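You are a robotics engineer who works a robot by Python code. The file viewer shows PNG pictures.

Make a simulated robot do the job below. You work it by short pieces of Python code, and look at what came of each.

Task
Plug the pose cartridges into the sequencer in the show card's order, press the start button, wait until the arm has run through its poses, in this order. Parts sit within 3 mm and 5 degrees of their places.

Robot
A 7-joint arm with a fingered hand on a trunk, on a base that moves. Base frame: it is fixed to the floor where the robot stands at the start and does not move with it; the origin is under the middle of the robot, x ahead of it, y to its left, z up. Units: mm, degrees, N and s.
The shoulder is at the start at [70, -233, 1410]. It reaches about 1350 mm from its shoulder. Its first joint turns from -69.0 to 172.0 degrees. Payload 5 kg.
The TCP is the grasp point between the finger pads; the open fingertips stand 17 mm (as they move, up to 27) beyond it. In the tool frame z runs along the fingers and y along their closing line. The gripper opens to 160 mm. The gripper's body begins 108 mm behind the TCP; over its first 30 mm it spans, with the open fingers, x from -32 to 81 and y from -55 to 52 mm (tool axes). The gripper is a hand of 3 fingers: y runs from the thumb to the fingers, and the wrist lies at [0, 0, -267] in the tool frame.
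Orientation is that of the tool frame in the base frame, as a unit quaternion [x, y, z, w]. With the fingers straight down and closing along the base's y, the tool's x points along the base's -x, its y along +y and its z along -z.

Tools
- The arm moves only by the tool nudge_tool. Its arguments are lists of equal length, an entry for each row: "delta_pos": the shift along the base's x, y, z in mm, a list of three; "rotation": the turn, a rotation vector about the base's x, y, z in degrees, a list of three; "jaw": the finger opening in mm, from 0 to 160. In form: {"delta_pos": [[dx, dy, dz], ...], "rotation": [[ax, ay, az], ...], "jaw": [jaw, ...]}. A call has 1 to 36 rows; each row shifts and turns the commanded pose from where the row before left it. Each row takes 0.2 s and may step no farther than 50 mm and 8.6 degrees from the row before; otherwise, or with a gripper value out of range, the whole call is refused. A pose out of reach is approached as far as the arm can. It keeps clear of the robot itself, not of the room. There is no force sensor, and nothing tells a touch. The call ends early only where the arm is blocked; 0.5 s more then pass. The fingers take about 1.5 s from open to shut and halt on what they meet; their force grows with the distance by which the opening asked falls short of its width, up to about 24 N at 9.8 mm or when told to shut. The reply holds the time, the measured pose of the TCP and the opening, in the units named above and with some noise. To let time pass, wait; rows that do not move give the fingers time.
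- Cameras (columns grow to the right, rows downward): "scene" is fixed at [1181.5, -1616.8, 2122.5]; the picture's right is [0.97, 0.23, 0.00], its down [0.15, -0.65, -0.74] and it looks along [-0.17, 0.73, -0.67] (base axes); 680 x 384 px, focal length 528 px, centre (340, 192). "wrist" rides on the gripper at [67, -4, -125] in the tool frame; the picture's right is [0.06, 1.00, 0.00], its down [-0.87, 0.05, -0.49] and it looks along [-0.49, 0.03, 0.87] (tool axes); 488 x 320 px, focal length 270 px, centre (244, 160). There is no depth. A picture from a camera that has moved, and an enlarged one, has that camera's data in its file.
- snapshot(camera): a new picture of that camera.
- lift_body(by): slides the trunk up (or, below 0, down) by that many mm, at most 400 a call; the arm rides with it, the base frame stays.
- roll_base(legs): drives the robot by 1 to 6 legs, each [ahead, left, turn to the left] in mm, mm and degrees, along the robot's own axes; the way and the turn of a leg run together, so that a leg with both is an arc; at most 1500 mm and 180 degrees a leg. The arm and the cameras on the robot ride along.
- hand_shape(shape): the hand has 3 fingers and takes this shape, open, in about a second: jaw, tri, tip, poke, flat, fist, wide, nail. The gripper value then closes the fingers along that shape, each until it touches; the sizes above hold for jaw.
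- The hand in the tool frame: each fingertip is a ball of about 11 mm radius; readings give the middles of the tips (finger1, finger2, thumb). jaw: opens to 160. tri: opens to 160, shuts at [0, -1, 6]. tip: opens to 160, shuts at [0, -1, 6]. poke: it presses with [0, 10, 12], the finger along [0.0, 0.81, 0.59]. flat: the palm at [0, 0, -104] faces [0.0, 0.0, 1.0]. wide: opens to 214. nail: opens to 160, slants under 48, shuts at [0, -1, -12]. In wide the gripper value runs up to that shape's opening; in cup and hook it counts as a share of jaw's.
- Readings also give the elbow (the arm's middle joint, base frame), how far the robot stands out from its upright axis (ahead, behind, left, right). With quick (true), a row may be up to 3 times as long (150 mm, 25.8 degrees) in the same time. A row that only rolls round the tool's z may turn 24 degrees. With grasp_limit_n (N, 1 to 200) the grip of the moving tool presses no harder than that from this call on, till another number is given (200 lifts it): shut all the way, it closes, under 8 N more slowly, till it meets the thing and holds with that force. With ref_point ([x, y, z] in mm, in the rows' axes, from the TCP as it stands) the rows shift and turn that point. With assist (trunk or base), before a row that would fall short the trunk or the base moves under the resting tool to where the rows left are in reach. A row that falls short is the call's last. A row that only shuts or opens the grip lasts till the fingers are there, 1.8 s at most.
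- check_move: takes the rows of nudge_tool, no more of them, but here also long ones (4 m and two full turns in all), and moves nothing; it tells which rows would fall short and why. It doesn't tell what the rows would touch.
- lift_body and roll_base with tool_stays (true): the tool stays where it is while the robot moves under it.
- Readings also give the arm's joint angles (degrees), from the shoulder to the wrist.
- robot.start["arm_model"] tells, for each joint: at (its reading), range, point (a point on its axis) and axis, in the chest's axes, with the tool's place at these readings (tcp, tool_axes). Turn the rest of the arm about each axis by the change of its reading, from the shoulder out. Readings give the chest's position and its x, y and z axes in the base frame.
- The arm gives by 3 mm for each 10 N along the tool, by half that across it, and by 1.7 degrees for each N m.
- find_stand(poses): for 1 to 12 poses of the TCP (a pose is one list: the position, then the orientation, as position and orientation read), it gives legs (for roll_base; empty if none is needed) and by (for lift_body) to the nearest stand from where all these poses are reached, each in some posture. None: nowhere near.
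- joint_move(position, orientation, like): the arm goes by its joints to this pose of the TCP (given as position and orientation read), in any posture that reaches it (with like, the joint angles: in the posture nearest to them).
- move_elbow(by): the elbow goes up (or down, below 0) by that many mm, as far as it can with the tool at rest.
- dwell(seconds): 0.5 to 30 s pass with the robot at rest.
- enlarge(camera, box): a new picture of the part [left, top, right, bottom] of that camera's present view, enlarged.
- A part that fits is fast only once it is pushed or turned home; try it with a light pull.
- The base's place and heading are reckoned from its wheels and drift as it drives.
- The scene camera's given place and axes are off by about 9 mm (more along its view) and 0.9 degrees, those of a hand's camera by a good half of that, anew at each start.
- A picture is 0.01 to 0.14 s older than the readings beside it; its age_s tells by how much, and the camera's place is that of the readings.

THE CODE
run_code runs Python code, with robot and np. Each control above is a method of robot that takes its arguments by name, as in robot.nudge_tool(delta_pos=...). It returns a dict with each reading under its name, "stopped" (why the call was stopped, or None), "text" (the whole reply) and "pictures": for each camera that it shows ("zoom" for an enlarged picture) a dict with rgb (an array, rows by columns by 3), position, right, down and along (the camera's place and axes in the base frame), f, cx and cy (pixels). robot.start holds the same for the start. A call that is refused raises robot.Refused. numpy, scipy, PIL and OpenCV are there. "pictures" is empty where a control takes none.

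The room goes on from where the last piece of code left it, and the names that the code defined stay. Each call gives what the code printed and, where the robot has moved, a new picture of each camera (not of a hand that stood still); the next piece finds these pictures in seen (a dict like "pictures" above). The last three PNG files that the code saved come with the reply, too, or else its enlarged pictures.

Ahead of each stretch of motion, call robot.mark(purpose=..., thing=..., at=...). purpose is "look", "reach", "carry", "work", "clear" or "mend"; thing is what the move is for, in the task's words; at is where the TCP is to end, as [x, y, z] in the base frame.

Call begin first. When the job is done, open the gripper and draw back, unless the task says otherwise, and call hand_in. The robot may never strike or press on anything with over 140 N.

Request:
begin()

```text
The code runs in /workdir/runs/start0.
clock: 0.0
position: [596.0, -536.7, 1142.9]
orientation: [0.0, 1.0, 0.0, -0.001]
width: 159.9
shape: jaw
fingertips: [[14.7, 89.3, 7.1], [-15.4, 89.6, 6.8], [0.5, -91.9, 5.2]]
joint angles: [-26.3, 120.0, 17.7, 118.6, -66.8, 17.4, 43.8]
elbow: [230.0, -713.8, 1651.9]
trunk travel left (down, up): [-800.0, 140.0]
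robot x, y, heading: [3.1, 1.4, 0.0]
stands out: [656.0, 280.0, 280.0, 825.0]
chest position: [4.5, -7.8, 1408.1]
chest axes: [[1.0, 0.0, -0.003], [0.0, 1.0, 0.0056], [0.003, -0.0056, 1.0]]
at 0 s; pictures: scene, wrist
```

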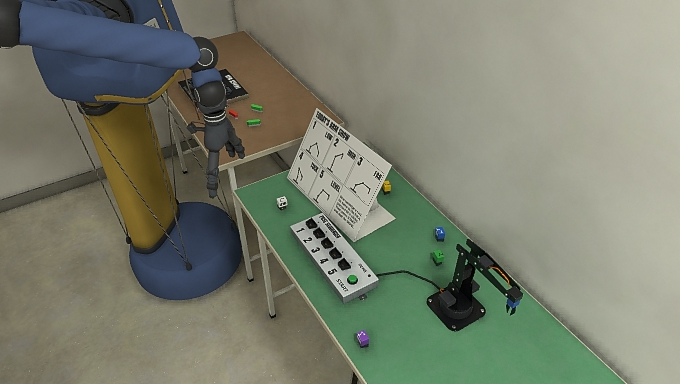

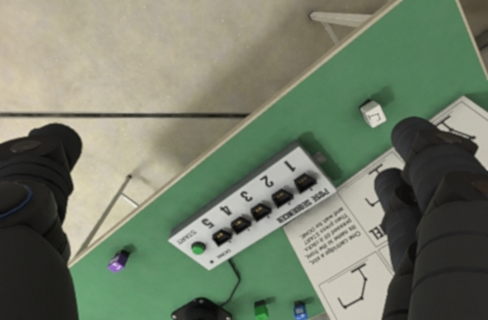

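```python
from PIL import Image
import json
print({k:v for k,v in robot.start.items() if k not in('pictures','text')})
for c,p in robot.start['pictures'].items():
    print(c,{k:v for k,v in p.items() if k!='rgb'})
def zoom(cam,box,name):
    r=robot.enlarge(camera=cam,box=box)
    p=r['pictures']['zoom']
    Image.fromarray(p['rgb']).save(name)
    print(name,p['rgb'].shape,{k:v for k,v in p.items() if k!='rgb'})
    return p
z1=zoom('scene',[280,100,410,245],'z1.png')
z2=zoom('scene',[280,205,395,310],'z2.png')
z3=zoom('wrist',[150,130,350,290],'z3.png')
```

```text
{'stopped': None, 'clock': 0.0, 'position': [596.0, -536.7, 1142.9], 'orientation': [0.0, 1.0, 0.0, -0.001], 'width': 159.9, 'shape': 'jaw', 'fingertips': [[14.7, 89.3, 7.1], [-15.4, 89.6, 6.8], [0.5, -91.9, 5.2]], 'joint angles': [-26.3, 120.0, 17.7, 118.6, -66.8, 17.4, 43.8], 'elbow': [230.0, -713.8, 1651.9], 'trunk travel left (down, up)': [-800.0, 140.0], 'robot x, y, heading': [3.1, 1.4, 0.0], 'stands out': [656.0, 280.0, 280.0, 825.0], 'chest position': [4.5, -7.8, 1408.1], 'chest axes': [[1.0, 0.0, -0.003], [0.0, 1.0, 0.0056], [0.003, -0.0056, 1.0]], 'arm_model': {'at': [-26.32, 119.97, 17.73, 118.59, -66.78, 17.42, 43.76], 'range': [[-66.0, 170.0], [-23.0, 147.0], [-147.0, 147.0], [2.0, 144.0], [-84.0, 84.0], [-115.0, 115.0], [-172.0, 172.0]], 'point': [[65.8, -137.4, 1.5], [65.8, -225.3, 2.0], [102.9, -370.8, 78.4], [226.0, -704.7, 249.6], [567.9, -499.0, 100.9], [587.9, -520.3, 11.3], [588.2, -520.9, -43.7]], 'axis': [[0.0, -1.0, 0.0056], [-0.8977, 0.0025, 0.4406], [0.2201, -0.8638, 0.4533], [0.0902, 0.4807, 0.8722], [0.658, -0.6862, 0.3101], [0.7226, 0.6913, -0.0036], [0.0051, -0.0106, -0.9999]], 'slides': [False, False, False, False, False, False, False], 'tcp': [589.2, -523.1, -255.4], 'tool_axes':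 [[-1.0, 0.0005, -0.0051], [0.0005, 0.9999, -0.0106], [0.0051, -0.0106, -0.9999]]}}
scene {'position': array([ 1181.5, -1616.8,  2122.5]), 'right': array([0.9742, 0.2259, 0.    ]), 'down': array([ 0.1507, -0.65  , -0.7448]), 'along': array([-0.1682,  0.7255, -0.6673]), 'f': 527.5, 'cx': 340.0, 'cy': 192.0, 'age_s': 0.113}
wrist {'position': array([ 528.9, -540.2, 1268.4]), 'right': array([-6.31e-02,  9.98e-01, -2.00e-04]), 'down': array([0.8692, 0.055 , 0.4915]), 'along': array([ 0.4905,  0.0308, -0.8709]), 'f': 269.9, 'cx': 244.0, 'cy': 160.0, 'age_s': 0.112}
z1.png (384, 680, 3) {'position': array([ 1181.5, -1616.8,  2122.5]), 'right': array([0.9742, 0.2259, 0.    ]), 'down': array([ 0.1507, -0.65  , -0.7448]), 'along': array([-0.1682,  0.7255, -0.6673]), 'f': 1397.0, 'cx': 326.8, 'cy': 243.6, 'age_s': 0.113}
z2.png (384, 680, 3) {'position': array([ 1181.5, -1616.8,  2122.5]), 'right': array([0.9742, 0.2259, 0.    ]), 'down': array([ 0.1507, -0.65  , -0.7448]), 'along': array([-0.1682,  0.7255, -0.6673]), 'f': 1929.2, 'cx': 349.1, 'cy': -47.5, 'age_s': 0.113}
z3.png (320, 488, 3) {'position': array([ 528.9, -540.2, 1268.4]), 'right': array([-6.31e-02,  9.98e-01, -2.00e-04]), 'down': array([0.8692, 0.055 , 0.4915]), 'along': array([ 0.4905,  0.0308, -0.8709]), 'f': 539.9, 'cx': 232.0, 'cy': 60.0, 'age_s': 0.112}
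at 0 s; pictures: z1.png, z2.png, z3.png
```

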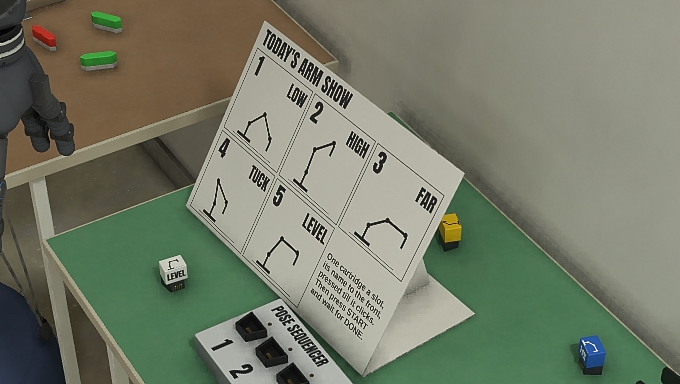

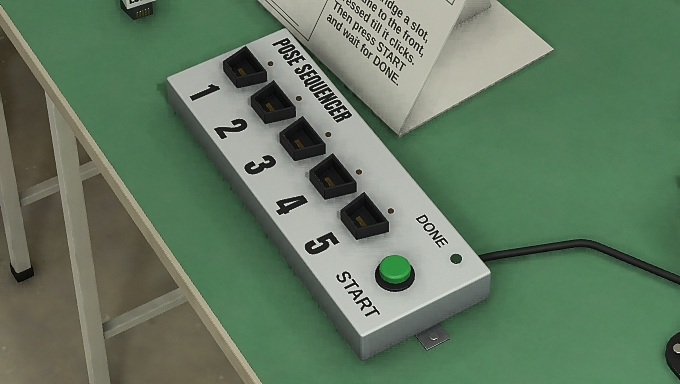

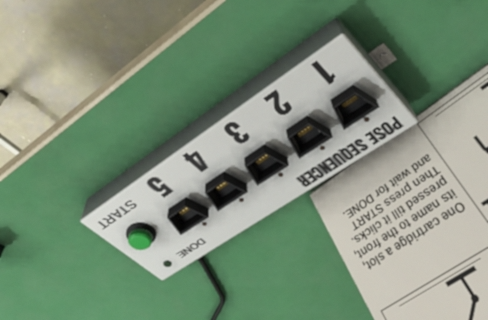

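```python
def zoomm(cam,box):
    r=robot.enlarge(camera=cam,box=box)
    return r['pictures']['zoom']
cs={'white':(282,203),'yellow':(387,187),'blue':(439,234),'green':(438,257),'purple':(362,339)}
Z={}
ims=[]
for k,(u,v) in cs.items():
    p=zoomm('scene',[u-28,v-16,u+28,v+16]);Z[k]=p
    ims.append(p['rgb'][:,148:532])
    print(k,p['f'],p['cx'],p['cy'])
Image.fromarray(np.hstack(ims[:3])).save('a.png')
Image.fromarray(np.hstack(ims[3:])).save('b.png')
cw={'white':(373,113),'blue':(300,305),'green':(262,305),'purple':(119,261)}
ZW={};ims=[]
for k,(u,v) in cw.items():
    v=min(v,300)
    p=zoomm('wrist',[u-30,v-20,u+30,v+20]);ZW[k]=p
    ims.append(p['rgb'][:,84:404])
Image.fromarray(np.hstack(ims)).save('c.png')
```

```text
white 6330.2 1036.0 60.0
yellow 6330.2 -224.0 252.0
blue 6330.2 -848.0 -312.0
green 6330.2 -836.0 -588.0
purple 6330.2 76.0 -1572.0
at 0 s; pictures: a.png, b.png, c.png
```

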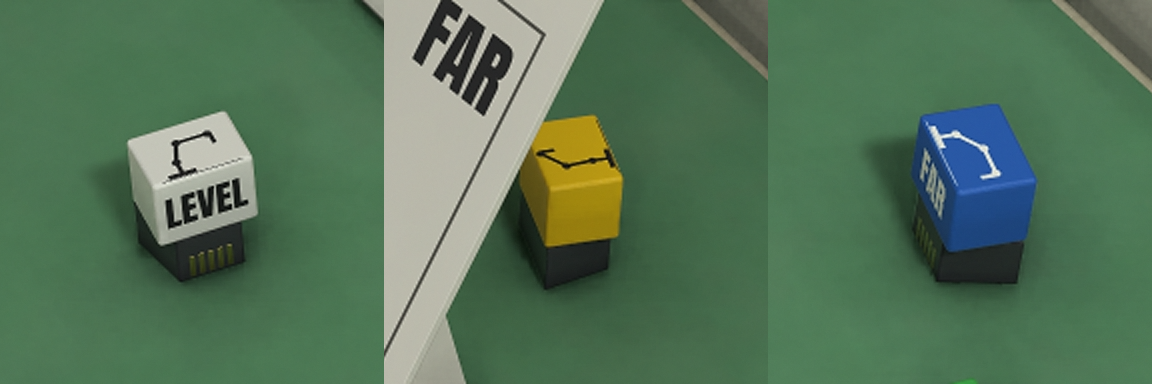

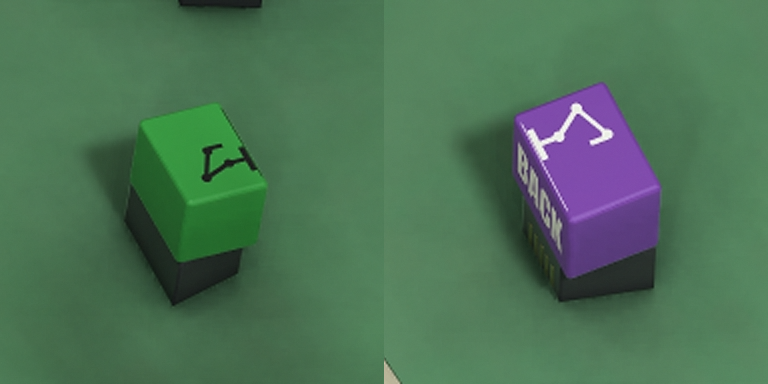

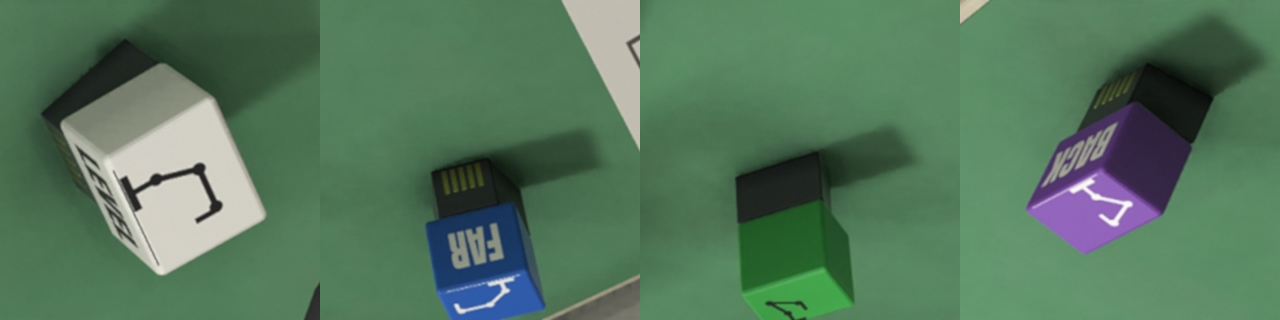

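```python
z1=zoom('scene',[400,210,560,340],'z1.png')
z2=zoom('scene',[300,105,400,215],'z2.png')
z3=zoom('scene',[160,30,340,170],'z3.png')
```

```text
z1.png (384, 680, 3) {'position': array([ 1181.5, -1616.8,  2122.5]), 'right': array([0.9742, 0.2259, 0.    ]), 'down': array([ 0.1507, -0.65  , -0.7448]), 'along': array([-0.1682,  0.7255, -0.6673]), 'f': 1558.2, 'cx': -73.5, 'cy': -53.2, 'age_s': 0.113}
z2.png (384, 680, 3) {'position': array([ 1181.5, -1616.8,  2122.5]), 'right': array([0.9742, 0.2259, 0.    ]), 'down': array([ 0.1507, -0.65  , -0.7448]), 'along': array([-0.1682,  0.7255, -0.6673]), 'f': 1841.5, 'cx': 305.1, 'cy': 303.7, 'age_s': 0.113}
z3.png (384, 680, 3) {'position': array([ 1181.5, -1616.8,  2122.5]), 'right': array([0.9742, 0.2259, 0.    ]), 'down': array([ 0.1507, -0.65  , -0.7448]), 'along': array([-0.1682,  0.7255, -0.6673]), 'f': 1446.9, 'cx': 586.9, 'cy': 444.3, 'age_s': 0.113}
at 0 s; pictures: z1.png, z2.png, z3.png
```

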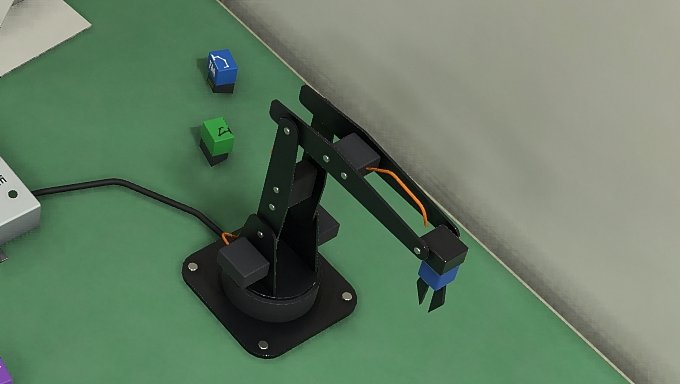

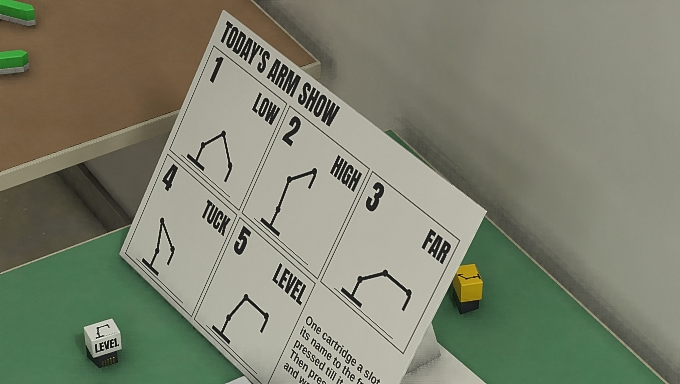

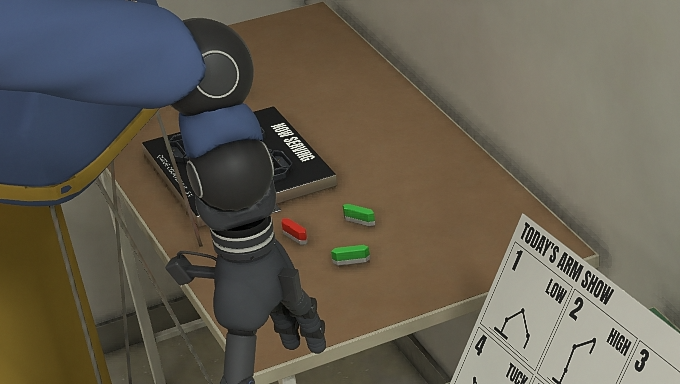

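```python
from scipy.spatial.transform import Rotation as Rot
np.set_printoptions(precision=1,suppress=True,linewidth=150)
def ray(p,u,v):
    d=np.array(p['along'])+np.array(p['right'])*(u-p['cx'])/p['f']+np.array(p['down'])*(v-p['cy'])/p['f']
    return np.array(p['position'],float),d/np.linalg.norm(d)
def onz(p,u,v,z):
    o,d=ray(p,u,v);return o+d*(z-o[2])/d[2]
def proj(p,X):
    X=np.array(X,float)-p['position'];z=X@p['along']
    return np.stack([p['cx']+p['f']*(X@p['right'])/z,p['cy']+p['f']*(X@p['down'])/z],-1)
def tri(*rs):
    A=np.zeros((3,3));b=np.zeros(3)
    for o,d in rs:
        M=np.eye(3)-np.outer(d,d);A+=M;b+=M@o
    X=np.linalg.solve(A,b)
    return X,[round(float(np.linalg.norm((np.eye(3)-np.outer(d,d))@(X-o))),1) for o,d in rs]
S0=robot.start['pictures']['scene'];W0=robot.start['pictures']['wrist']
zs=zoomm('scene',[280,205,395,310]);zw=zoomm('wrist',[150,130,350,290])
for n,a,b in [('button',(395,268),(140,236)),('done',(456,259),(168,264)),('cornerFL',(167,77),(345,33)),('cornerFR',(362,336),(81,219)),('cornerBR',(490,272),(163,280)),('cornerBL',(285,28),(417,124)),('slot1',(245,64),(355,105)),('slot5',(365,214),(187,215))]:
    print(n,tri(ray(zs,*a),ray(zw,*b)))
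print('white',tri(ray(Z['white'],148+192,150),ray(ZW['white'],84+187,187)))
print('blue',tri(ray(Z['blue'],148+977-768,149),ray(ZW['blue'],84+493-320,298)))
print('green',tri(ray(Z['green'],148+203,154),ray(ZW['green'],84+797-640,300)))
print('purple',tri(ray(Z['purple'],148+587-384,150),ray(ZW['purple'],84+1095-960,211)))
```

```text
button (array([ 987.9, -611.3,  852.5]), [0.2, 0.2])
done (array([1035.8, -582.9,  846. ]), [2.3, 2.3])
cornerFL (array([ 734. , -429. ,  841.8]), [2.0, 2.0])
cornerFR (array([ 975.5, -677.1,  842.7]), [1.4, 1.4])
cornerBR (array([1065.9, -588.7,  844.1]), [2.2, 2.2])
cornerBL (array([ 825. , -344.7,  845.6]), [1.8, 1.8])
slot1 (array([ 802.8, -409.2,  853.5]), [0.4, 0.4])
slot5 (array([ 951.1, -561.3,  854.6]), [0.5, 0.5])
white (array([ 668.7, -316.1,  849.1]), [1.5, 1.5])
blue (array([1231.5, -343.7,  849.9]), [0.9, 0.9])
green (array([1236.1, -450. ,  851.5]), [1.4, 1.4])
purple (array([1058.9, -800. ,  853.3]), [2.2, 2.2])
at 0 s; pictures: 017_zoom.png, 018_zoom.png
```

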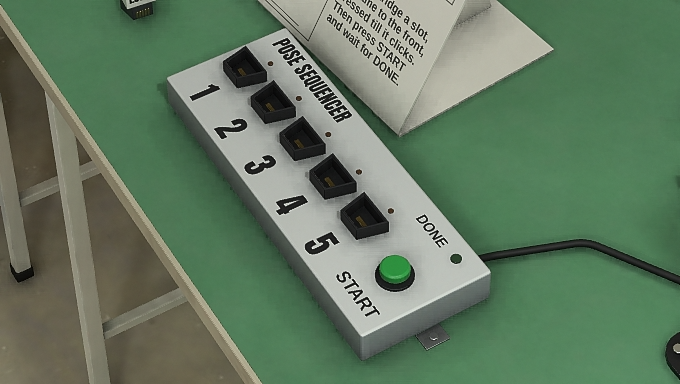

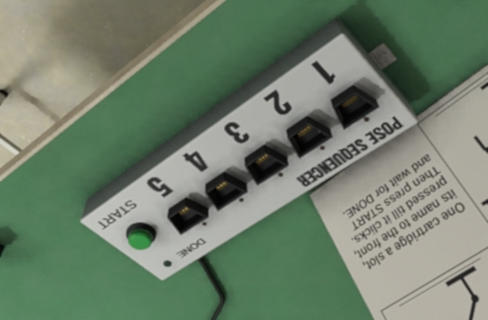

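```python
print('white bottom', tri(ray(Z['white'],148+138,243),ray(ZW['white'],84+125,40)), tri(ray(Z['white'],148+181,282),ray(ZW['white'],84+42,114)))
print('blue bottom', tri(ray(Z['blue'],148+935-768,281),ray(ZW['blue'],84+433-320,170)))
print('green bottom', tri(ray(Z['green'],148+173,305),ray(ZW['green'],84+737-640,177)))
print('purple bottom', tri(ray(Z['purple'],148+560-384,301),ray(ZW['purple'],84+1092-960,100)))
zt=803
for n,uv in dict(tabFL=(235,191),tabBL=(363,151),tabF=(365,383),tabB=(630,383),cardBL=(287,178),cardBR=(354,241),standR=(395,218),armbase=(456,308)).items():
    print(n,onz(S0,*uv,zt))
print('yellow',onz(Z['yellow'],148+575-384,150,851))
# card top corners: rays
for n,uv in dict(TL=(317,108),TR=(392,165)).items():
    print(n,[onz(S0,*uv,z) for z in (950,1000,1050)])
for n,uv in dict(elbow=(462,245),wrist=(515,292),tip=(511,312)).items():
    print(n,[onz(S0,*uv,z) for z in (900,950,1000,1050)])
for k in ['at','range','point','axis']: print(k,robot.start['arm_model'][k])
Image.fromarray(S0['rgb']).resize((1700,960),Image.LANCZOS).save('a.png')
Image.fromarray(W0['rgb']).resize((1464,960),Image.LANCZOS).save('b.png')
```

```text
white bottom (array([ 649.8, -318.5,  809.5]), [1.8, 1.8]) (array([ 667.4, -331.6,  809.1]), [1.7, 1.7])
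blue bottom (array([1226.1, -357.8,  809.4]), [0.8, 0.8])
green bottom (array([1234.8, -468.5,  810.5]), [1.2, 1.2])
purple bottom (array([1057.3, -816.4,  815.5]), [2.6, 2.6])
tabFL [ 463.4 -265.8  803. ]
tabBL [883.9  84.8 803. ]
tabF [1086.5 -911.5  803. ]
tabB [1775.7 -751.7  803. ]
cardBL [ 631.1 -149.5  803. ]
cardBR [ 951.6 -414.4  803. ]
standR [1070.5 -272.9  803. ]
armbase [1307.2 -613.   803. ]
yellow [1018.5 -149.8  851. ]
TL [array([680. , 133.6, 950. ]), array([ 701.4,   59. , 1000. ]), array([ 722.8,  -15.6, 1050. ])]
TR [array([1032.6, -161.3,  950. ]), array([1039. , -223.4, 1000. ]), array([1045.3, -285.4, 1050. ])]
elbow [array([1300.5, -443.2,  900. ]), array([1295.7, -491.2,  950. ]), array([1290.8, -539.2, 1000. ]), array([1285.9, -587.2, 1050. ])]
wrist [array([1459.1, -592.8,  900. ]), array([1447.7, -634.7,  950. ]), array([1436.4, -676.6, 1000. ]), array([1425. , -718.4, 1050. ])]
tip [array([1447.2, -665.9,  900. ]), array([1436.4, -704.8,  950. ]), array([1425.5, -743.7, 1000. ]), array([1414.6, -782.5, 1050. ])]
at [-26.32, 119.97, 17.73, 118.59, -66.78, 17.42, 43.76]
range [[-66.0, 170.0], [-23.0, 147.0], [-147.0, 147.0], [2.0, 144.0], [-84.0, 84.0], [-115.0, 115.0], [-172.0, 172.0]]
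point [[65.8, -137.4, 1.5], [65.8, -225.3, 2.0], [102.9, -370.8, 78.4], [226.0, -704.7, 249.6], [567.9, -499.0, 100.9], [587.9, -520.3, 11.3], [588.2, -520.9, -43.7]]
axis [[0.0, -1.0, 0.0056], [-0.8977, 0.0025, 0.4406], [0.2201, -0.8638, 0.4533], [0.0902, 0.4807, 0.8722], [0.658, -0.6862, 0.3101], [0.7226, 0.6913, -0.0036], [0.0051, -0.0106, -0.9999]]
at 0 s; pictures: a.png, b.png
```

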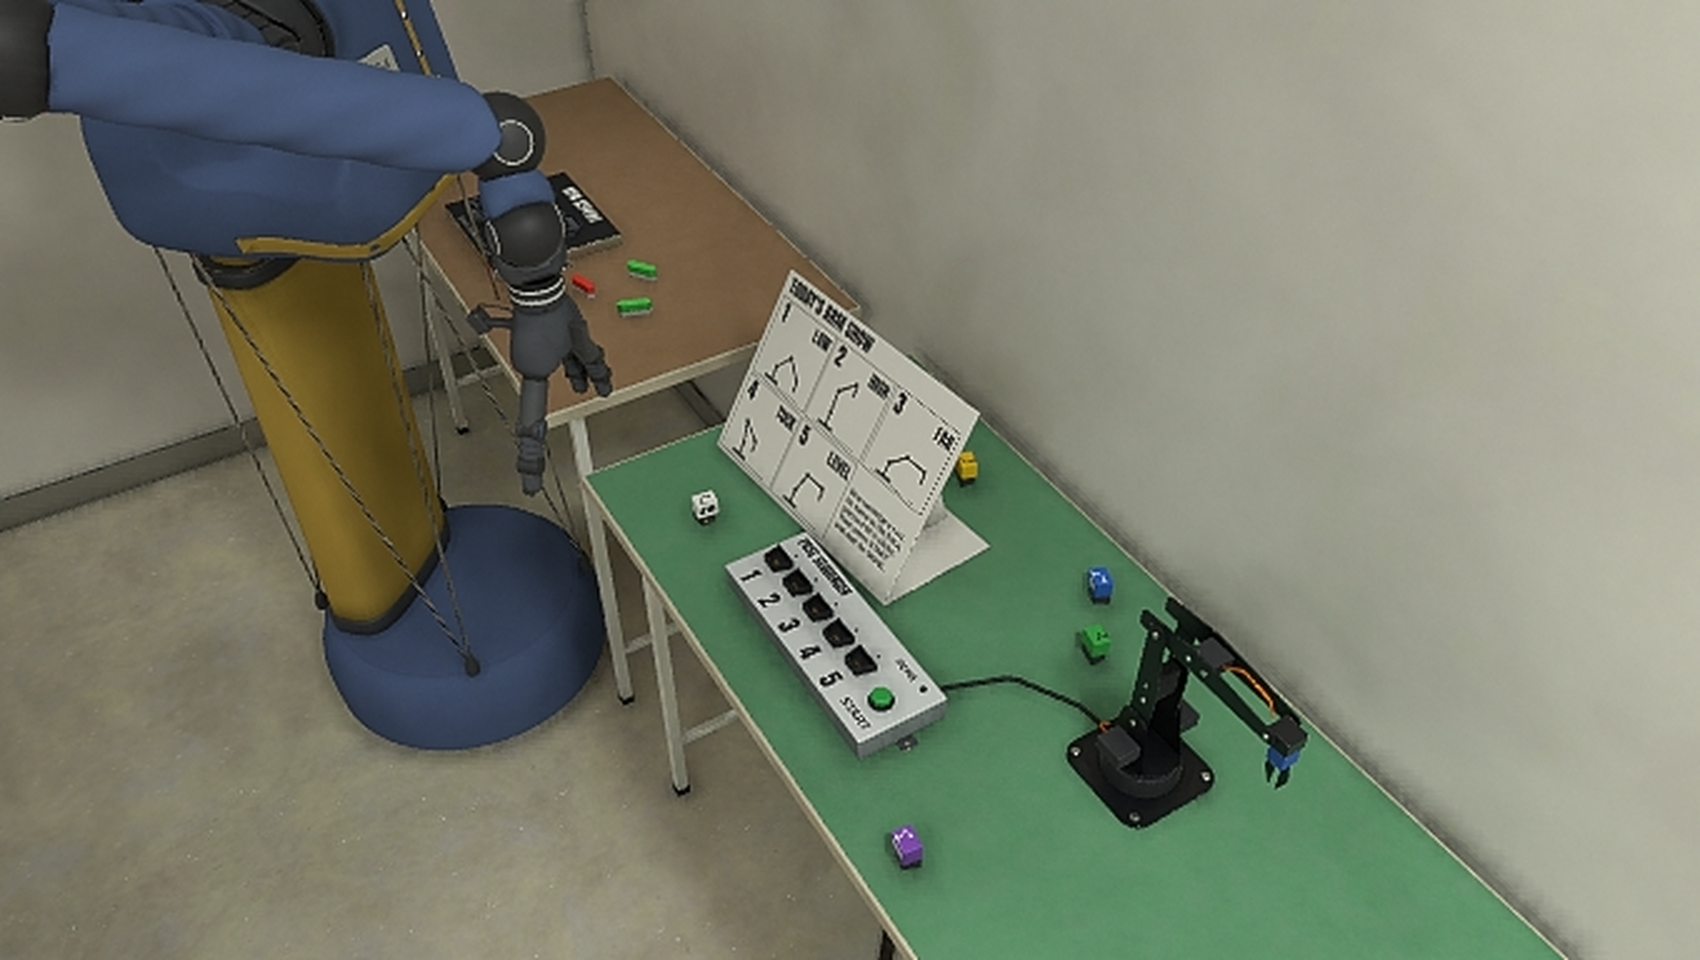

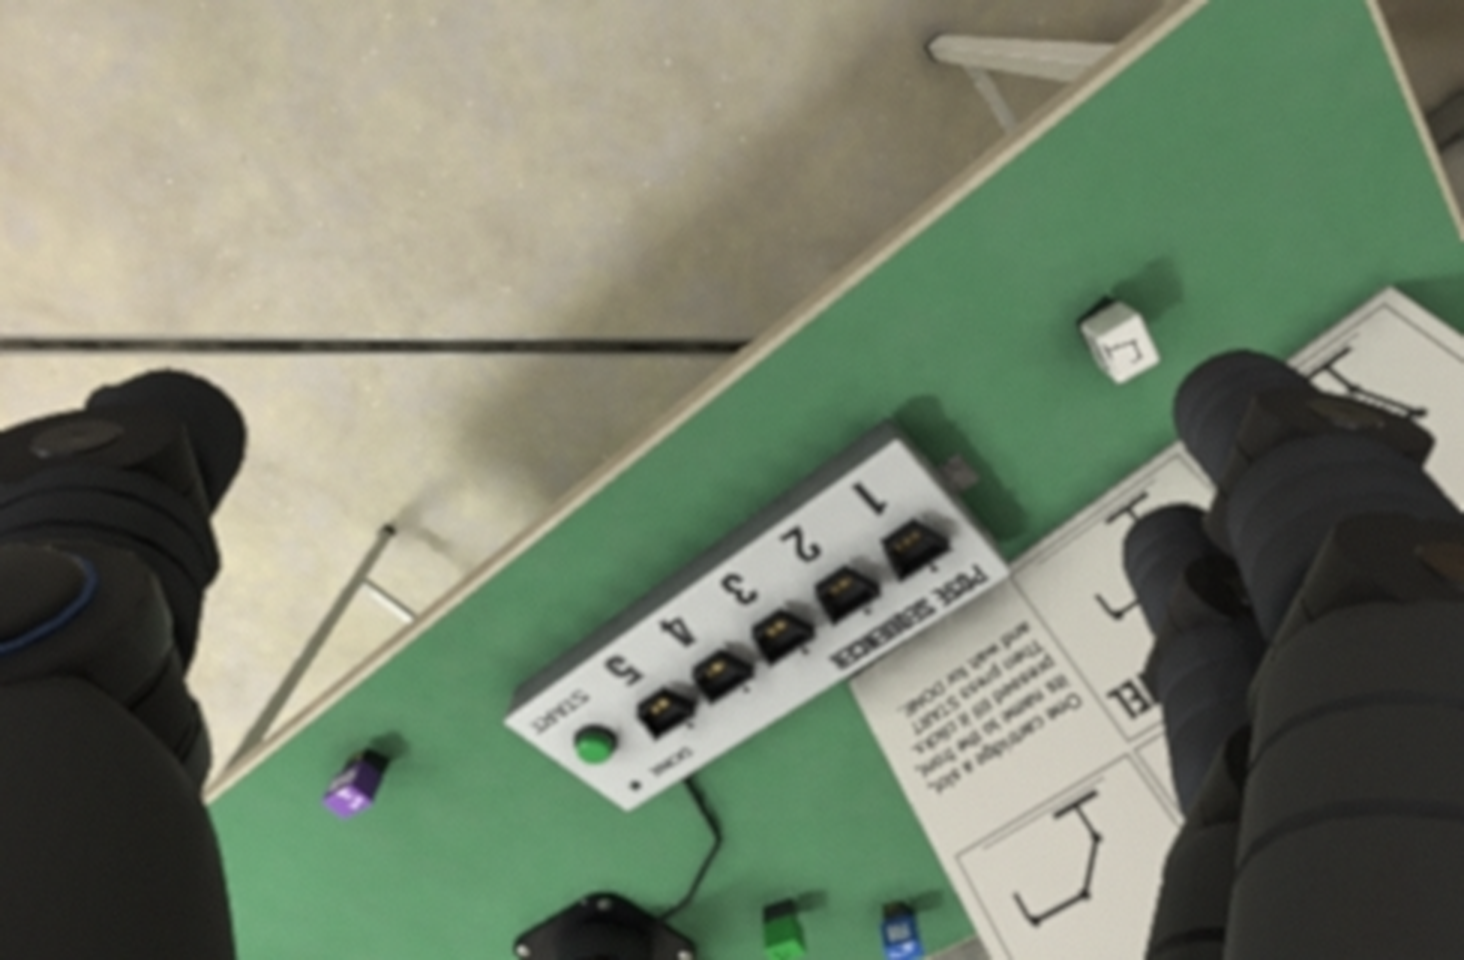

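```python
zt=810
for n,uv in dict(tabFL=(235,191),tabF=(366,383),tabB=(627,383),brownFR=(219,167),brownFL=(166,90),brownBR=(344,123),brownBL=(245,31)).items():
    print(n,onz(S0,*uv,zt))
print('wrist corners',[onz(W0,u/3,v/3,zt) for u,v in [(1208,0),(207,803),(1365,0),(1463,240),(1388,290)]])
print('legs floor',[onz(S0,u/2.5,v/2.5,0) for u,v in [(625,702),(681,793),(462,432),(465,748),(325,630),(603,620)]], onz(W0,930/3,48/3,0),onz(W0,389/3,529/3,0))
def Rpsi(psi):
    y=np.array([np.cos(np.radians(psi)),np.sin(np.radians(psi)),0]);z=np.array([0,0,-1.]);x=np.cross(y,z)
    return Rot.from_matrix(np.stack([x,y,z],1))
def emu(stand,poses,p0=None,psi0=90):
    bx,by,h=stand;Rh=Rot.from_euler('z',-h,degrees=True)
    p=np.array(robot.start['position']) if p0 is None else p0;ps=psi0
    dp=[];dr=[]
    for (x,y,z,psi) in poses:
        q=Rh.apply([x-bx,y-by,z]);dp.append((q-p).tolist());dr.append([0,0,psi-h-ps]);p=q;ps=psi-h
    return robot.check_move(delta_pos=dp,rotation=dr,jaw=[60]*len(dp))
r=emu((181,-554,44),[(1018,-150,1130,195),(1018,-150,838,195),(1018,-150,1130,195),(840,-447,1130,44),(840,-447,870,44)])
print(r)
```

```text
tabFL [ 467.2 -273.   810. ]
tabF [1089.6 -914.6  810. ]
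tabB [1764.8 -758.1  810. ]
brownFR [ 353.3 -153.8  810. ]
brownFL [-119.5  331.3  810. ]
brownBR [765.7 253.9 810. ]
brownBL [  19.1 1017.9  810. ]
wrist corners [array([ 504.5, -309.5,  810. ]), array([1125.5, -944. ,  810. ]), array([ 499.7, -233.2,  810. ]), array([ 608.2, -127.5,  810. ]), array([ 638.3, -156.1,  810. ])]
legs floor [array([354. , -70.4,   0. ]), array([ 534.6, -253.2,    0. ]), array([-344.6,  646.6,    0. ]), array([  87.4, -249.3,    0. ]), array([-339.5,  -31.6,    0. ]), array([229.8, 129.8,   0. ])] [ 541.6 -265.4    0. ] [ 1388.2 -1126.3     0. ]
{'stopped': None, 'text': 'would fall short: row 2, 3 (row 2: joint 1, 2 at its end (1 is at the shoulder); short by 279.0 mm and 0.0 degrees; another posture of the arm reaches the last pose; with assist the robot looks for a place from which the rows are in reach)\nfingertips at the last pose, as now bent (base frame): [[637.0, -364.0, 866.0], [637.0, -394.0, 866.0], [455.0, -379.0, 868.0]]', 'would fall short': 'row 2, 3 (row 2: joint 1, 2 at its end (1 is at the shoulder); short by 279.0 mm and 0.0 degrees; another posture of the arm reaches the last pose; with assist the robot looks for a place from which the rows are in reach)', 'fingertips at the last pose, as now bent (base frame)': [[637.0, -364.0, 866.0], [637.0, -394.0, 866.0], [455.0, -379.0, 868.0]], 'pictures': {}}
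at 0 s; pictures: scene, wrist
```

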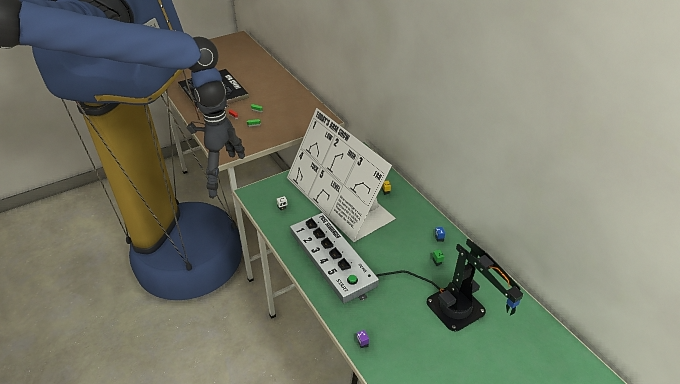

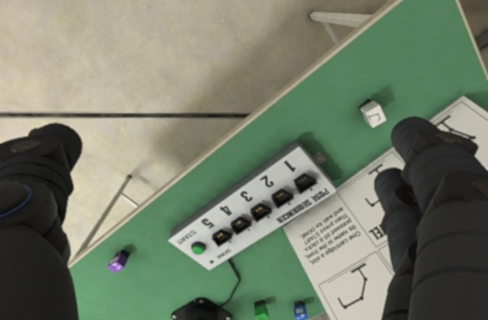

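```python
from scipy.optimize import least_squares
AM=robot.start['arm_model'];q0=np.array(AM['at']);PT=np.array(AM['point']);AX=np.array(AM['axis']);AX/=np.linalg.norm(AX,axis=1)[:,None]
RG=np.array(AM['range'])
def rotm(a,t):
    K=np.array([[0,-a[2],a[1]],[a[2],0,-a[0]],[-a[1],a[0],0]]);return np.eye(3)+np.sin(t)*K+(1-np.cos(t))*K@K
TA=np.array(AM['tool_axes']).T
def fk(q,full=False):
    R=np.eye(3);t=np.zeros(3);pts=[];axs=[]
    for i in range(7):
        pts.append(R@PT[i]+t);axs.append(R@AX[i])
        Ri=rotm(AX[i],np.radians(q[i]-q0[i]));t=R@(PT[i]-Ri@PT[i])+t;R=R@Ri
    p=R@np.array(AM['tcp'])+t
    return (p,R@TA,np.array(pts),np.array(axs)) if full else (p,R@TA)
def iks(p,R,n=40,seed=0):
    rng=np.random.default_rng(seed);out=[]
    for k in range(n):
        q=rng.uniform(RG[:,0],RG[:,1])
        for it in range(60):
            P,Rr,pts,axs=fk(q,True)
            e=np.r_[p-P,300*Rot.from_matrix(R@Rr.T).as_rotvec()]
            if np.linalg.norm(e)<0.5: out.append(q.copy());break
            J=np.vstack([np.cross(axs,P-pts).T,300*axs.T])
            dq=np.degrees(J.T@np.linalg.solve(J@J.T+400*np.eye(6),e));dq*=min(1,20/np.abs(dq).max())
            q=np.clip(q+dq,RG[:,0],RG[:,1])
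    return np.array(out)
def tochest(stand,pose,lift=0):
    bx,by,h=stand;x,y,z,psi=pose
    q=Rot.from_euler('z',-h,degrees=True).apply([x-bx,y-by,z-1408-lift])-np.array([1.4,-9,0])
    return q,Rpsi(psi-h).as_matrix()
for pose in [(1018,-150,1130,195),(1018,-150,838,195),(840,-447,870,44),(1236,-450,838,192)]:
    p,R=tochest((181,-554,44),pose);Q=iks(p,R,60)
    print(pose,p)
    Q=Q[np.argsort(Q[:,2])]
    for q in Q[::max(1,len(Q)//10)]: print('   ',q,fk(q,True)[2][3])
```

```text
(1018, -150, 1130, 195) [ 881.3 -281.8 -278. ]
    [ 124.5   24.3 -147.    86.7  -50.2   33.5   -2.6] [ 511.6 -436.5  272.9]
    [ 124.5   24.3 -147.    86.7  -50.2   33.5   -2.6] [ 511.6 -436.5  272.9]
    [ 111.4   33.7 -119.3   82.4  -75.3   20.1  -14.3] [ 523.8 -508.8  165.2]
    [ 110.    34.3 -116.6   82.1  -77.3   18.6  -15. ] [ 525.  -513.   154.3]
    [ 108.    35.  -112.8   81.6  -79.9   16.6  -15.9] [ 526.4 -518.1  139.3]
    [ 104.6   35.8 -106.6   80.6  -84.    13.3  -17.3] [ 529.3 -524.1  114.6]
    [ 104.6   35.8 -106.6   80.6  -84.    13.3  -17.3] [ 529.3 -524.1  114.6]
    [ 104.6   35.8 -106.6   80.6  -84.    13.3  -17.3] [ 529.3 -524.1  114.6]
    [ 104.6   35.8 -106.6   80.6  -84.    13.3  -17.3] [ 529.3 -524.1  114.5]
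    [124.7 -15.4 147.   87.3  45.1  35.3  50.1] [532.4 -94.3 288.1]
    [124.7 -15.4 147.   87.3  45.1  35.3  50.1] [532.4 -94.2 288.1]
    [124.7 -15.4 147.   87.3  45.1  35.3  50.1] [532.4 -94.3 288.1]
    [124.7 -15.4 147.   87.3  45.1  35.3  50.1] [532.4 -94.3 288.1]
(1018, -150, 838, 195) [ 881.3 -281.8 -570. ]
    [ 101.6   22.5 -147.    78.1  -39.3   20.4   -1.5] [ 587.9 -420.7   79.6]
    [ 101.6   22.5 -147.    78.1  -39.3   20.4   -1.5] [ 587.9 -420.7   79.6]
    [  90.    31.3 -119.5   74.4  -61.3    8.   -16. ] [ 562.6 -489.3  -13.6]
    [  81.6   33.8 -102.4   72.1  -71.5   -1.1  -22.2] [ 546.6 -507.9  -74. ]
    [ 69.3  33.7 -77.6  68.7 -84.  -15.7 -28.8] [ 525.  -507.6 -160.1]
    [ 69.3  33.7 -77.6  68.7 -84.  -15.7 -28.8] [ 525.  -507.6 -160.1]
    [  31.6    6.5   -6.9   79.6   25.3 -112.7 -172. ] [ 391.5 -287.3 -452.8]
    [  31.6    6.5   -6.9   79.6   25.3 -112.7 -172. ] [ 391.5 -287.3 -452.8]
    [  31.6    6.5   -6.9   79.6   25.3 -112.7 -172. ] [ 391.5 -287.2 -452.9]
    [  32.2   -2.9   14.1   79.6  -25.6 -112.7 -137.7] [ 397.1 -208.3 -452.7]
    [101.6 -14.1 147.   78.2  38.3  20.8  50.9] [ 610.2 -107.7   82.9]
    [101.6 -14.1 147.   78.2  38.3  20.8  50.9] [ 610.2 -107.7   82.9]
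(840, -447, 870, 44) [ 547.  -371.8 -538. ]
    [ 110.9   53.1 -147.   123.3  -49.1   -9.2  150.2] [ 407.3 -661.3  102. ]
    [ 110.9   53.1 -147.   123.3  -49.1   -9.2  150.2] [ 407.3 -661.4  101.9]
    [ 105.7   57.  -138.5  123.   -55.1  -10.5  148.9] [ 387.9 -682.3   66.8]
    [ 104.2   57.9 -136.1  123.   -56.6  -10.8  148.6] [ 382.7 -687.1   57.6]
    [  99.1   60.3 -128.8  122.7  -60.9  -11.8  147.7] [ 369.4 -698.4   30.4]
    [  91.7   62.7 -118.5  122.4  -66.2  -13.1  146.7] [ 353.4 -709.1   -4. ]
    [  83.3   64.3 -107.4  122.2  -71.1  -14.4  145.8] [ 338.6 -716.   -37.9]
    [ 77.   64.9 -99.2 121.9 -74.6 -15.4 145.3] [ 329.3 -718.6  -61.7]
    [ 63.9  65.  -82.5 121.5 -81.4 -17.4 144.4] [ 311.6 -719.2 -109.3]
    [ 62.6  64.9 -80.9 121.4 -82.  -17.6 144.3] [ 310. -719. -114.]
    [ 58.9  64.6 -76.  121.3 -84.  -18.2 144.1] [ 305.2 -717.8 -128.3]
    [-59.2 147.    7.3 124.1 -22.6  -5.5 156.9] [ 490.9 -526.   215.7]
    [-59.2 147.    7.3 124.1 -22.6  -5.5 156.9] [ 490.9 -526.   215.7]
    [-59.2 147.    7.3 124.1 -22.6  -5.5 156.9] [ 490.9 -526.   215.7]
    [-61.4 138.4  16.3 123.8 -33.6  -6.7 154. ] [ 457.5 -589.3  177.7]
    [-64.2 132.8  23.4 123.6 -40.9  -7.8 152.2] [ 433.9 -626.4  144.9]
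    [-65.  131.7  25.1 123.5 -42.4  -8.1 151.8] [ 429.  -633.4  137.3]
(1236, -450, 838, 192) [ 829.7 -649.1 -570. ]
    [  99.5   45.5 -146.7   66.5  -44.5   24.5  -30.3] [ 473.4 -611.4   41.9]
    [  92.7   49.7 -129.5   63.9  -56.3   17.5  -39.2] [ 452.2 -634.6   -0.1]
    [  90.4   50.6 -124.2   63.1  -59.3   15.2  -41.5] [ 446.6 -639.5  -13.2]
    [ 70.8  53.  -82.8  57.6 -77.   -5.  -54.6] [ 415.3 -651.7 -111.3]
    [  35.    23.9    3.8   64.3   54.1 -111.5  142.4] [ 391.7 -457.1 -394. ]
    [  32.8   18.3   19.    70.1   14.7 -107.8  172. ] [ 383.5 -416.1 -421.6]
    [  33.5   16.    26.3   70.5   -6.7 -107.6 -172. ] [ 390.9 -398.9 -423.4]
    [ 80.5   3.7 103.2  58.4  74.7  -1.6  59. ] [ 615.1 -298.8  -96.1]
    [ 91.3   8.  126.2  63.5  57.5  16.6  46.1] [ 618.1 -333.5   -5.3]
    [100.1  15.5 147.   68.1  34.7  28.6  28.8] [ 598.6 -394.5   67.7]
at 0 s; pictures: none, as the robot has not moved
```

```python
import time
U=np.array([0.697,-0.717]);V=np.array([0.717,0.697]);O=np.array([468,-275.])
def uv2(u,v): return O+u*U+v*V
def touv(p): return np.array([(np.array(p[:2])-O)@U,(np.array(p[:2])-O)@V])
def ikm(p,R,q,its=50):
    q=np.array(q,float)
    for it in range(its):
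        P,Rr,pts,axs=fk(q,True)
        e=np.r_[p-P,300*Rot.from_matrix(R@Rr.T).as_rotvec()]
        J=np.vstack([np.cross(axs,P-pts).T,300*axs.T])
        Jp=J.T@np.linalg.inv(J@J.T+100*np.eye(6))
        g=np.exp(-(q-RG[:,0])/12)-np.exp(-(RG[:,1]-q)/12)
        dq=np.degrees(Jp@e)+(np.eye(7)-Jp@J)@g*(25 if it<its-6 else 0)
        dq*=min(1,15/max(1e-9,np.abs(dq).max()));q=np.clip(q+dq,RG[:,0],RG[:,1])
    return q,np.linalg.norm(e)
job=[(1018,-150,1130,195),(1018,-150,838,195),(880,-40,838,160),(880,-40,1130,160),(1231,-344,838,192),(1236,-450,838,192),(669,-316,838,117),(803,-409,865,134),(803,-409,1130,134),(951,-561,865,134)]
seeds={'I':q0,'II':np.array([100,45,-118,95,-65,5,0.])}
t=time.time();res=[]
for br in seeds:
  for (u,v) in [(0,-380),(200,-380),(400,-380)]:
    for h in (14,44,74,104):
      for lift in (0,-150):
        st=(*uv2(u,v),h);ms=[]
        for pose in job:
            p,R=tochest(st,pose,lift);q,e=ikm(p,R,seeds[br],25)
            m=np.minimum(q-RG[:,0],RG[:,1]-q)[:6]
            ms.append(m.min() if e<3 else -e)
        res.append((min(ms),br,u,v,h,lift,np.array(ms)))
print(time.time()-t)
for r in sorted(res,key=lambda r:-r[0])[:14]: print(r)
print()
for r in sorted([r for r in res if r[1]=='I'],key=lambda r:-r[0])[:8]: print(r)
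```

```text
10.70214295387268
(np.float64(10.34890158002932), 'II', 200, -380, 44, -150, array([17.6, 21.3, 21.9, 20.8, 17.9, 16.4, 15.3, 10.3, 10.7, 10.7]))
(np.float64(8.153333349447536), 'II', 200, -380, 44, 0, array([19.8, 22.9, 21.9, 21.7, 22.3, 22.1, 22.4, 18.1,  8.2, 18.3]))
(np.float64(8.090600874345057), 'II', 0, -380, 44, 0, array([15.9, 22.6, 22.9, 19.7, 21.6, 21.6, 15.8, 18. ,  8.1, 17.2]))
(np.float64(5.458308224238831), 'II', 400, -380, 44, 0, array([21.2, 21.4,  5.5,  7.4, 22.8, 22.8, 15.5, 23.2, 18.5, 17.8]))
(np.float64(5.242029304966934), 'II', 400, -380, 44, -150, array([20. , 21.3,  7.5,  5.2, 20.3, 19.5, 15.9, 20.5, 20.7, 10.1]))
(np.float64(5.116044552870655), 'II', 0, -380, 14, -150, array([12.3, 15.2,  6.5,  5.1, 10.9, 16.7, 22.3, 23.8, 23.3, 19.9]))
(np.float64(3.5726594527778417), 'II', 0, -380, 44, -150, array([12.2, 19. , 21.2, 17.5, 15.3, 13.9,  6.7, 10.3,  7.4,  3.6]))
(np.float64(2.2802739211594485), 'II', 400, -380, 74, 0, array([14.8, 22.4, 22.4, 18.3, 20.8, 20.2, 21.4, 13. ,  2.3,  5.3]))
(np.float64(-32.10726535539986), 'I', 0, -380, 74, 0, array([ 24. ,   7.8,   1. ,  18.4,  21.3,  39.8,   0.9,   8.3, -32.1,  21.3]))
(np.float64(-33.18644189804834), 'II', 0, -380, 14, 0, array([ 14.9,  13.2,   5. ,   6.6, -33.2,  20.2,  22.9,  23.4,  24.1,  22.2]))
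(np.float64(-33.49526784159817), 'II', 0, -380, 74, 0, array([-33.5,  20.5,  20.8,   5.9,  22.1,  24.2,   4.4,   8.6, -31. ,  22.3]))
(np.float64(-44.09444040290344), 'II', 200, -380, 74, -150, array([  2.4,  13.6,  17.8,  10.5,   4.1,   2.9,   0. , -44.1, -43.7,   0.5]))
(np.float64(-45.13247999137972), 'II', 400, -380, 74, -150, array([ 11. ,  18.2,  20.2,  15.5,  11.2,   5.8,  16.5,   4.7,   5. , -45.1]))
(np.float64(-48.48405887178059), 'I', 200, -380, 74, -150, array([ 12. ,  13.3,   3.8,   4.3,  32.6,  32.1,   0.1, -48.5, -41.2,   0.5]))

(np.float64(-32.10726535539986), 'I', 0, -380, 74, 0, array([ 24. ,   7.8,   1. ,  18.4,  21.3,  39.8,   0.9,   8.3, -32.1,  21.3]))
(np.float64(-48.48405887178059), 'I', 200, -380, 74, -150, array([ 12. ,  13.3,   3.8,   4.3,  32.6,  32.1,   0.1, -48.5, -41.2,   0.5]))
(np.float64(-80.99485061515536), 'I', 0, -380, 74, -150, array([ 16.2,  28.9,  16. ,  13.5,  32. ,  36. , -81. ,   0. ,   0.2,  14.8]))
(np.float64(-103.16214877947088), 'I', 0, -380, 104, 0, array([  14.6,   35.4,   34.4,   20.6,   27.7,   12.2,    0.9,    9. , -103.2,    7.9]))
(np.float64(-105.67577292142508), 'I', 200, -380, 74, 0, array([  16.3,  -10. ,  -97.6,    6.1,   10.8,   31.8, -105.7,    3.5,  -80.4,    8.8]))
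(np.float64(-130.34812273693365), 'I', 400, -380, 104, -150, array([  16.8,   31.9,   18.3,   14.3,   28. ,   21.5,    1.3, -101.1,  -87.9, -130.3]))
(np.float64(-134.68269621242558), 'I', 400, -380, 104, 0, array([  25.2,   16.2,    2.3,   20.2,   38.7,   33.9,  -41. ,    1.8, -134.7,    0.4]))
(np.float64(-143.2810317504375), 'I', 400, -380, 74, -150, array([   2.1,    1.5, -143.3, -106. ,   18. ,   29.8, -116.2,    3. ,    5. ,  -49.9]))
at 0 s; pictures: none, as the robot has not moved
```

```python
c=[onz(ZW['white'],84+u,v,850) for u,v in [(108,156),(215,99),(267,215),(161,276)]]
print(np.array(c),[np.linalg.norm(c[i]-c[i-1]) for i in range(4)])
c=[onz(Z['white'],148+u,v,850) for u,v in [(128,140),(226,111),(254,156),(157,188)]]
print(np.array(c),[np.linalg.norm(c[i]-c[i-1]) for i in range(4)])
res=[]
job2=job+[(1050,-230,1190,200),(669,-316,930,117),(988,-611,860,134)]
job2[8]=(880,-400,1100,134)
for (u,v) in [(50,-380),(120,-380),(190,-380),(120,-430),(190,-430)]:
    for h in (28,36,44):
        st=(*uv2(u,v),h);ms=[]
        for pose in job2:
            p,R=tochest(st,pose,0);q,e=ikm(p,R,seeds['II'],25)
            m=np.minimum(q-RG[:,0],RG[:,1]-q)[:6]
            ms.append(m.min() if e<3 else -e)
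        print(u,v,h,np.array(ms))
```

```text
[[ 663.9 -333.1  850. ]
 [ 650.8 -315.1  850. ]
 [ 674.3 -296.9  850. ]
 [ 688.9 -314.6  850. ]] [np.float64(31.07835775254871), np.float64(22.16725957608931), np.float64(29.699697791710072), np.float64(22.951370377021256)]
[[ 648.9 -319.   850. ]
 [ 673.4 -300.2  850. ]
 [ 687.4 -317.3  850. ]
 [ 663.7 -337.   850. ]] [np.float64(23.344933361306165), np.float64(30.89049648344586), np.float64(22.106173102366963), np.float64(30.846235906011557)]
50 -380 28 [20.1 22.1 19.3 20.1 21.  21.8 22.7 22.1 20.4 20.4 18.7 18.8 20.2]
50 -380 36 [19.  22.7 22.3 21.7 21.7 22.  20.7 20.8 17.3 18.9 16.7 14.8 18.7]
50 -380 44 [17.  22.8 22.9 20.5 21.8 21.7 16.9 17.1 13.1 17.4 13.8 10.8 17.6]
120 -380 28 [20.8 21.8 13.4 14.5 21.5 22.2 22.6 22.7 22.4 20.9 20.1 21.5 20.5]
120 -380 36 [20.1 22.7 21.6 21.9 22.  22.2 22.5 20.7 19.4 19.4 18.4 17.5 19.1]
120 -380 44 [18.5 22.9 22.6 21.4 22.  21.9 19.4 16.9 15.1 17.9 15.8 13.5 17.7]
190 -380 28 [21.1 20.2  7.   8.4 21.7 22.5 21.1 23.2 24.  21.5 21.3 21.  21. ]
190 -380 36 [20.9 22.4 17.3 18.2 22.2 22.5 22.4 21.8 19.6 20.1 19.9 21.3 19.6]
190 -380 44 [19.7 22.9 22.  21.7 22.3 22.1 22.4 17.9 15.2 18.6 17.7 17.3 18.1]
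120 -430 28 [19.  20.2  8.5 10.3 20.2 21.4 22.9 23.1 22.4 21.5 18.7 23.9 21.1]
120 -430 36 [18.8 21.8 19.9 20.3 21.1 21.9 22.9 22.1 19.9 20.1 17.5 23.3 19.8]
120 -430 44 [17.7 22.4 21.9 20.1 21.6 21.9 22.4 20.9 16.7 18.6 15.4 19.1 18.4]
190 -430 28 [16.5 14.9  1.2  3.8 20.4 21.8 21.5 23.4 23.8 22.  19.7 21.5 21.6]
190 -430 36 [19.4 21.4 13.3 14.7 21.4 22.2 22.7 22.8 21.9 20.7 18.8 23.8 20.3]
190 -430 44 [18.7 22.3 21.1 20.3 21.9 22.1 22.7 21.8 19.2 19.3 17.  22.7 18.8]
at 0 s; pictures: none, as the robot has not moved
```

```python
PICS=[('start',robot.start['position'],robot.start['orientation'],W0)]
def show(r):
    print({k:r[k] for k in ('stopped','clock','position','orientation','width','fingertips','joint angles','elbow','robot x, y, heading','chest position') if k in r})
robot.mark(purpose='reach',thing='pose cartridges: stand in front of the table',at=[1068,-719,1143])
r=robot.roll_base(legs=[[64,-697,36]]);last=r
print(r['text'])
```

```text
clock: 5.7
position: [1076.1, -715.6, 1142.2]
orientation: [-0.315, 0.949, 0.0, -0.001]
width: 159.9
shape: jaw
fingertips: [[14.7, 89.3, 7.1], [-15.4, 89.6, 6.8], [0.5, -91.9, 5.2]]
joint angles: [-26.3, 120.0, 17.7, 118.6, -66.8, 17.5, 43.8]
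elbow: [887.1, -1075.0, 1655.9]
trunk travel left (down, up): [-800.0, 140.0]
robot x, y, heading: [276.1, -641.9, 36.8]
stands out: [656.0, 280.0, 280.0, 825.0]
chest position: [285.5, -645.9, 1409.8]
chest axes: [[0.801, 0.5987, -0.0033], [-0.5986, 0.801, 0.006], [0.0062, -0.0028, 1.0]]
at 6 s; pictures: scene, wrist
```

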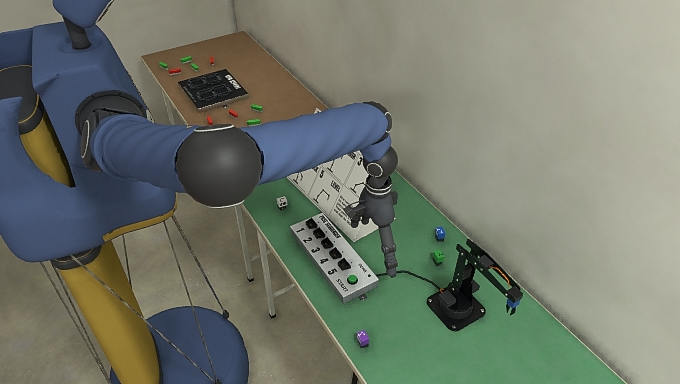

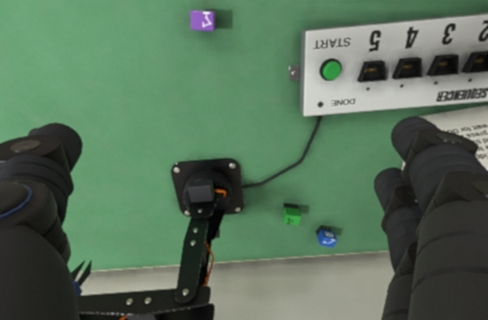

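```python
import cv2,pickle
VIEWS={}
def mosaic(cam='wrist',k=4,name=None,st=None):
    s=robot.snapshot(camera=cam);p=s['pictures'][cam];H,W=p['rgb'].shape[:2]
    big=np.zeros((H*k,W*k,3),np.uint8);ps=[]
    for i in range(k):
        for j in range(k):
            z=zoomm(cam,[j*W/k,i*H/k,(j+1)*W/k,(i+1)*H/k]);big[i*H:(i+1)*H,j*W:(j+1)*W]=z['rgb'];ps.append(z)
    z=ps[0]
    out=dict(rgb=big,f=z['f'],cx=z['cx'],cy=z['cy'])
    for key in('position','right','down','along'): out[key]=np.mean([q[key] for q in ps],0)
    out['state']={k_:v for k_,v in (st or last).items() if k_ not in('pictures','text')}
    if name: VIEWS[name]=out
    return out
m=mosaic(name='v1');print(m['f'],m['cx'],m['cy'],m['position'])
print(robot.snapshot(camera='wrist').keys())
Image.fromarray(m['rgb']).save('a.png')
ST=(276.1,-641.9,36.8)
def chest(st):
    return np.array(st['chest position']),np.array(st['chest axes']).T
cp,cR=chest(last)
tgt=np.array([1070,-230,1190.]);Rt=Rpsi(200).as_matrix()
qg,e=ikm(cR.T@(tgt-cp),cR.T@Rt,seeds['II'],60);print(qg,e)
qa=np.array(last['joint angles'])
for s in np.linspace(0,1,11):
    p,R,pts,_=fk(qa+(qg-qa)*s,True);print(cR@p+cp,(cR@R)[:,2]*100,cR@pts[3]+cp)
```

```text
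1079.7 976.0 640.0 [1025.3 -759.  1268.9]
dict_keys(['stopped', 'text', 'taken', 'pictures'])
[ 120.6   20.3 -128.3   84.1  -66.4   31.   -12.6] 3.294989583227053e-13
[1068.6 -711.6 1149.4] [   0.3   -0.3 -100. ] [  889.8 -1075.6  1654.7]
[1085.7 -780.4 1128.2] [ -3.9  13.4 -99. ] [  849.4 -1163.6  1592.7]
[1082.4 -795.8 1077.6] [-10.4  29.2 -95.1] [  830.5 -1211.8  1502.5]
[1069.9 -752.4 1019.8] [-19.   43.6 -87.9] [  838.9 -1214.7  1405.3]
[1051.7 -661.5  977.1] [-29.6  53.  -79.5] [  872.9 -1173.5  1323.5]
[1027.3 -546.4  960.9] [-40.6  55.1 -72.9] [  923.7 -1096.4  1276.1]
[ 998.9 -432.4  969.9] [-49.4  49.8 -71.3] [ 978.  -995.8 1275.1]
[ 976.1 -338.9  995.8] [-52.1  38.8 -76. ] [1020.1 -886.7 1323.1]
[ 974.1 -274.3 1034.1] [-45.3  25.1 -85.6] [1035.9 -783.7 1413.8]
[1005.6 -238.8 1092.2] [-27.4  11.6 -95.5] [1015.  -698.  1533.3]
[1070.  -229.9 1190. ] [   0.   -0. -100.] [ 952.8 -637.  1663.5]
at 6 s; pictures: a.png
```

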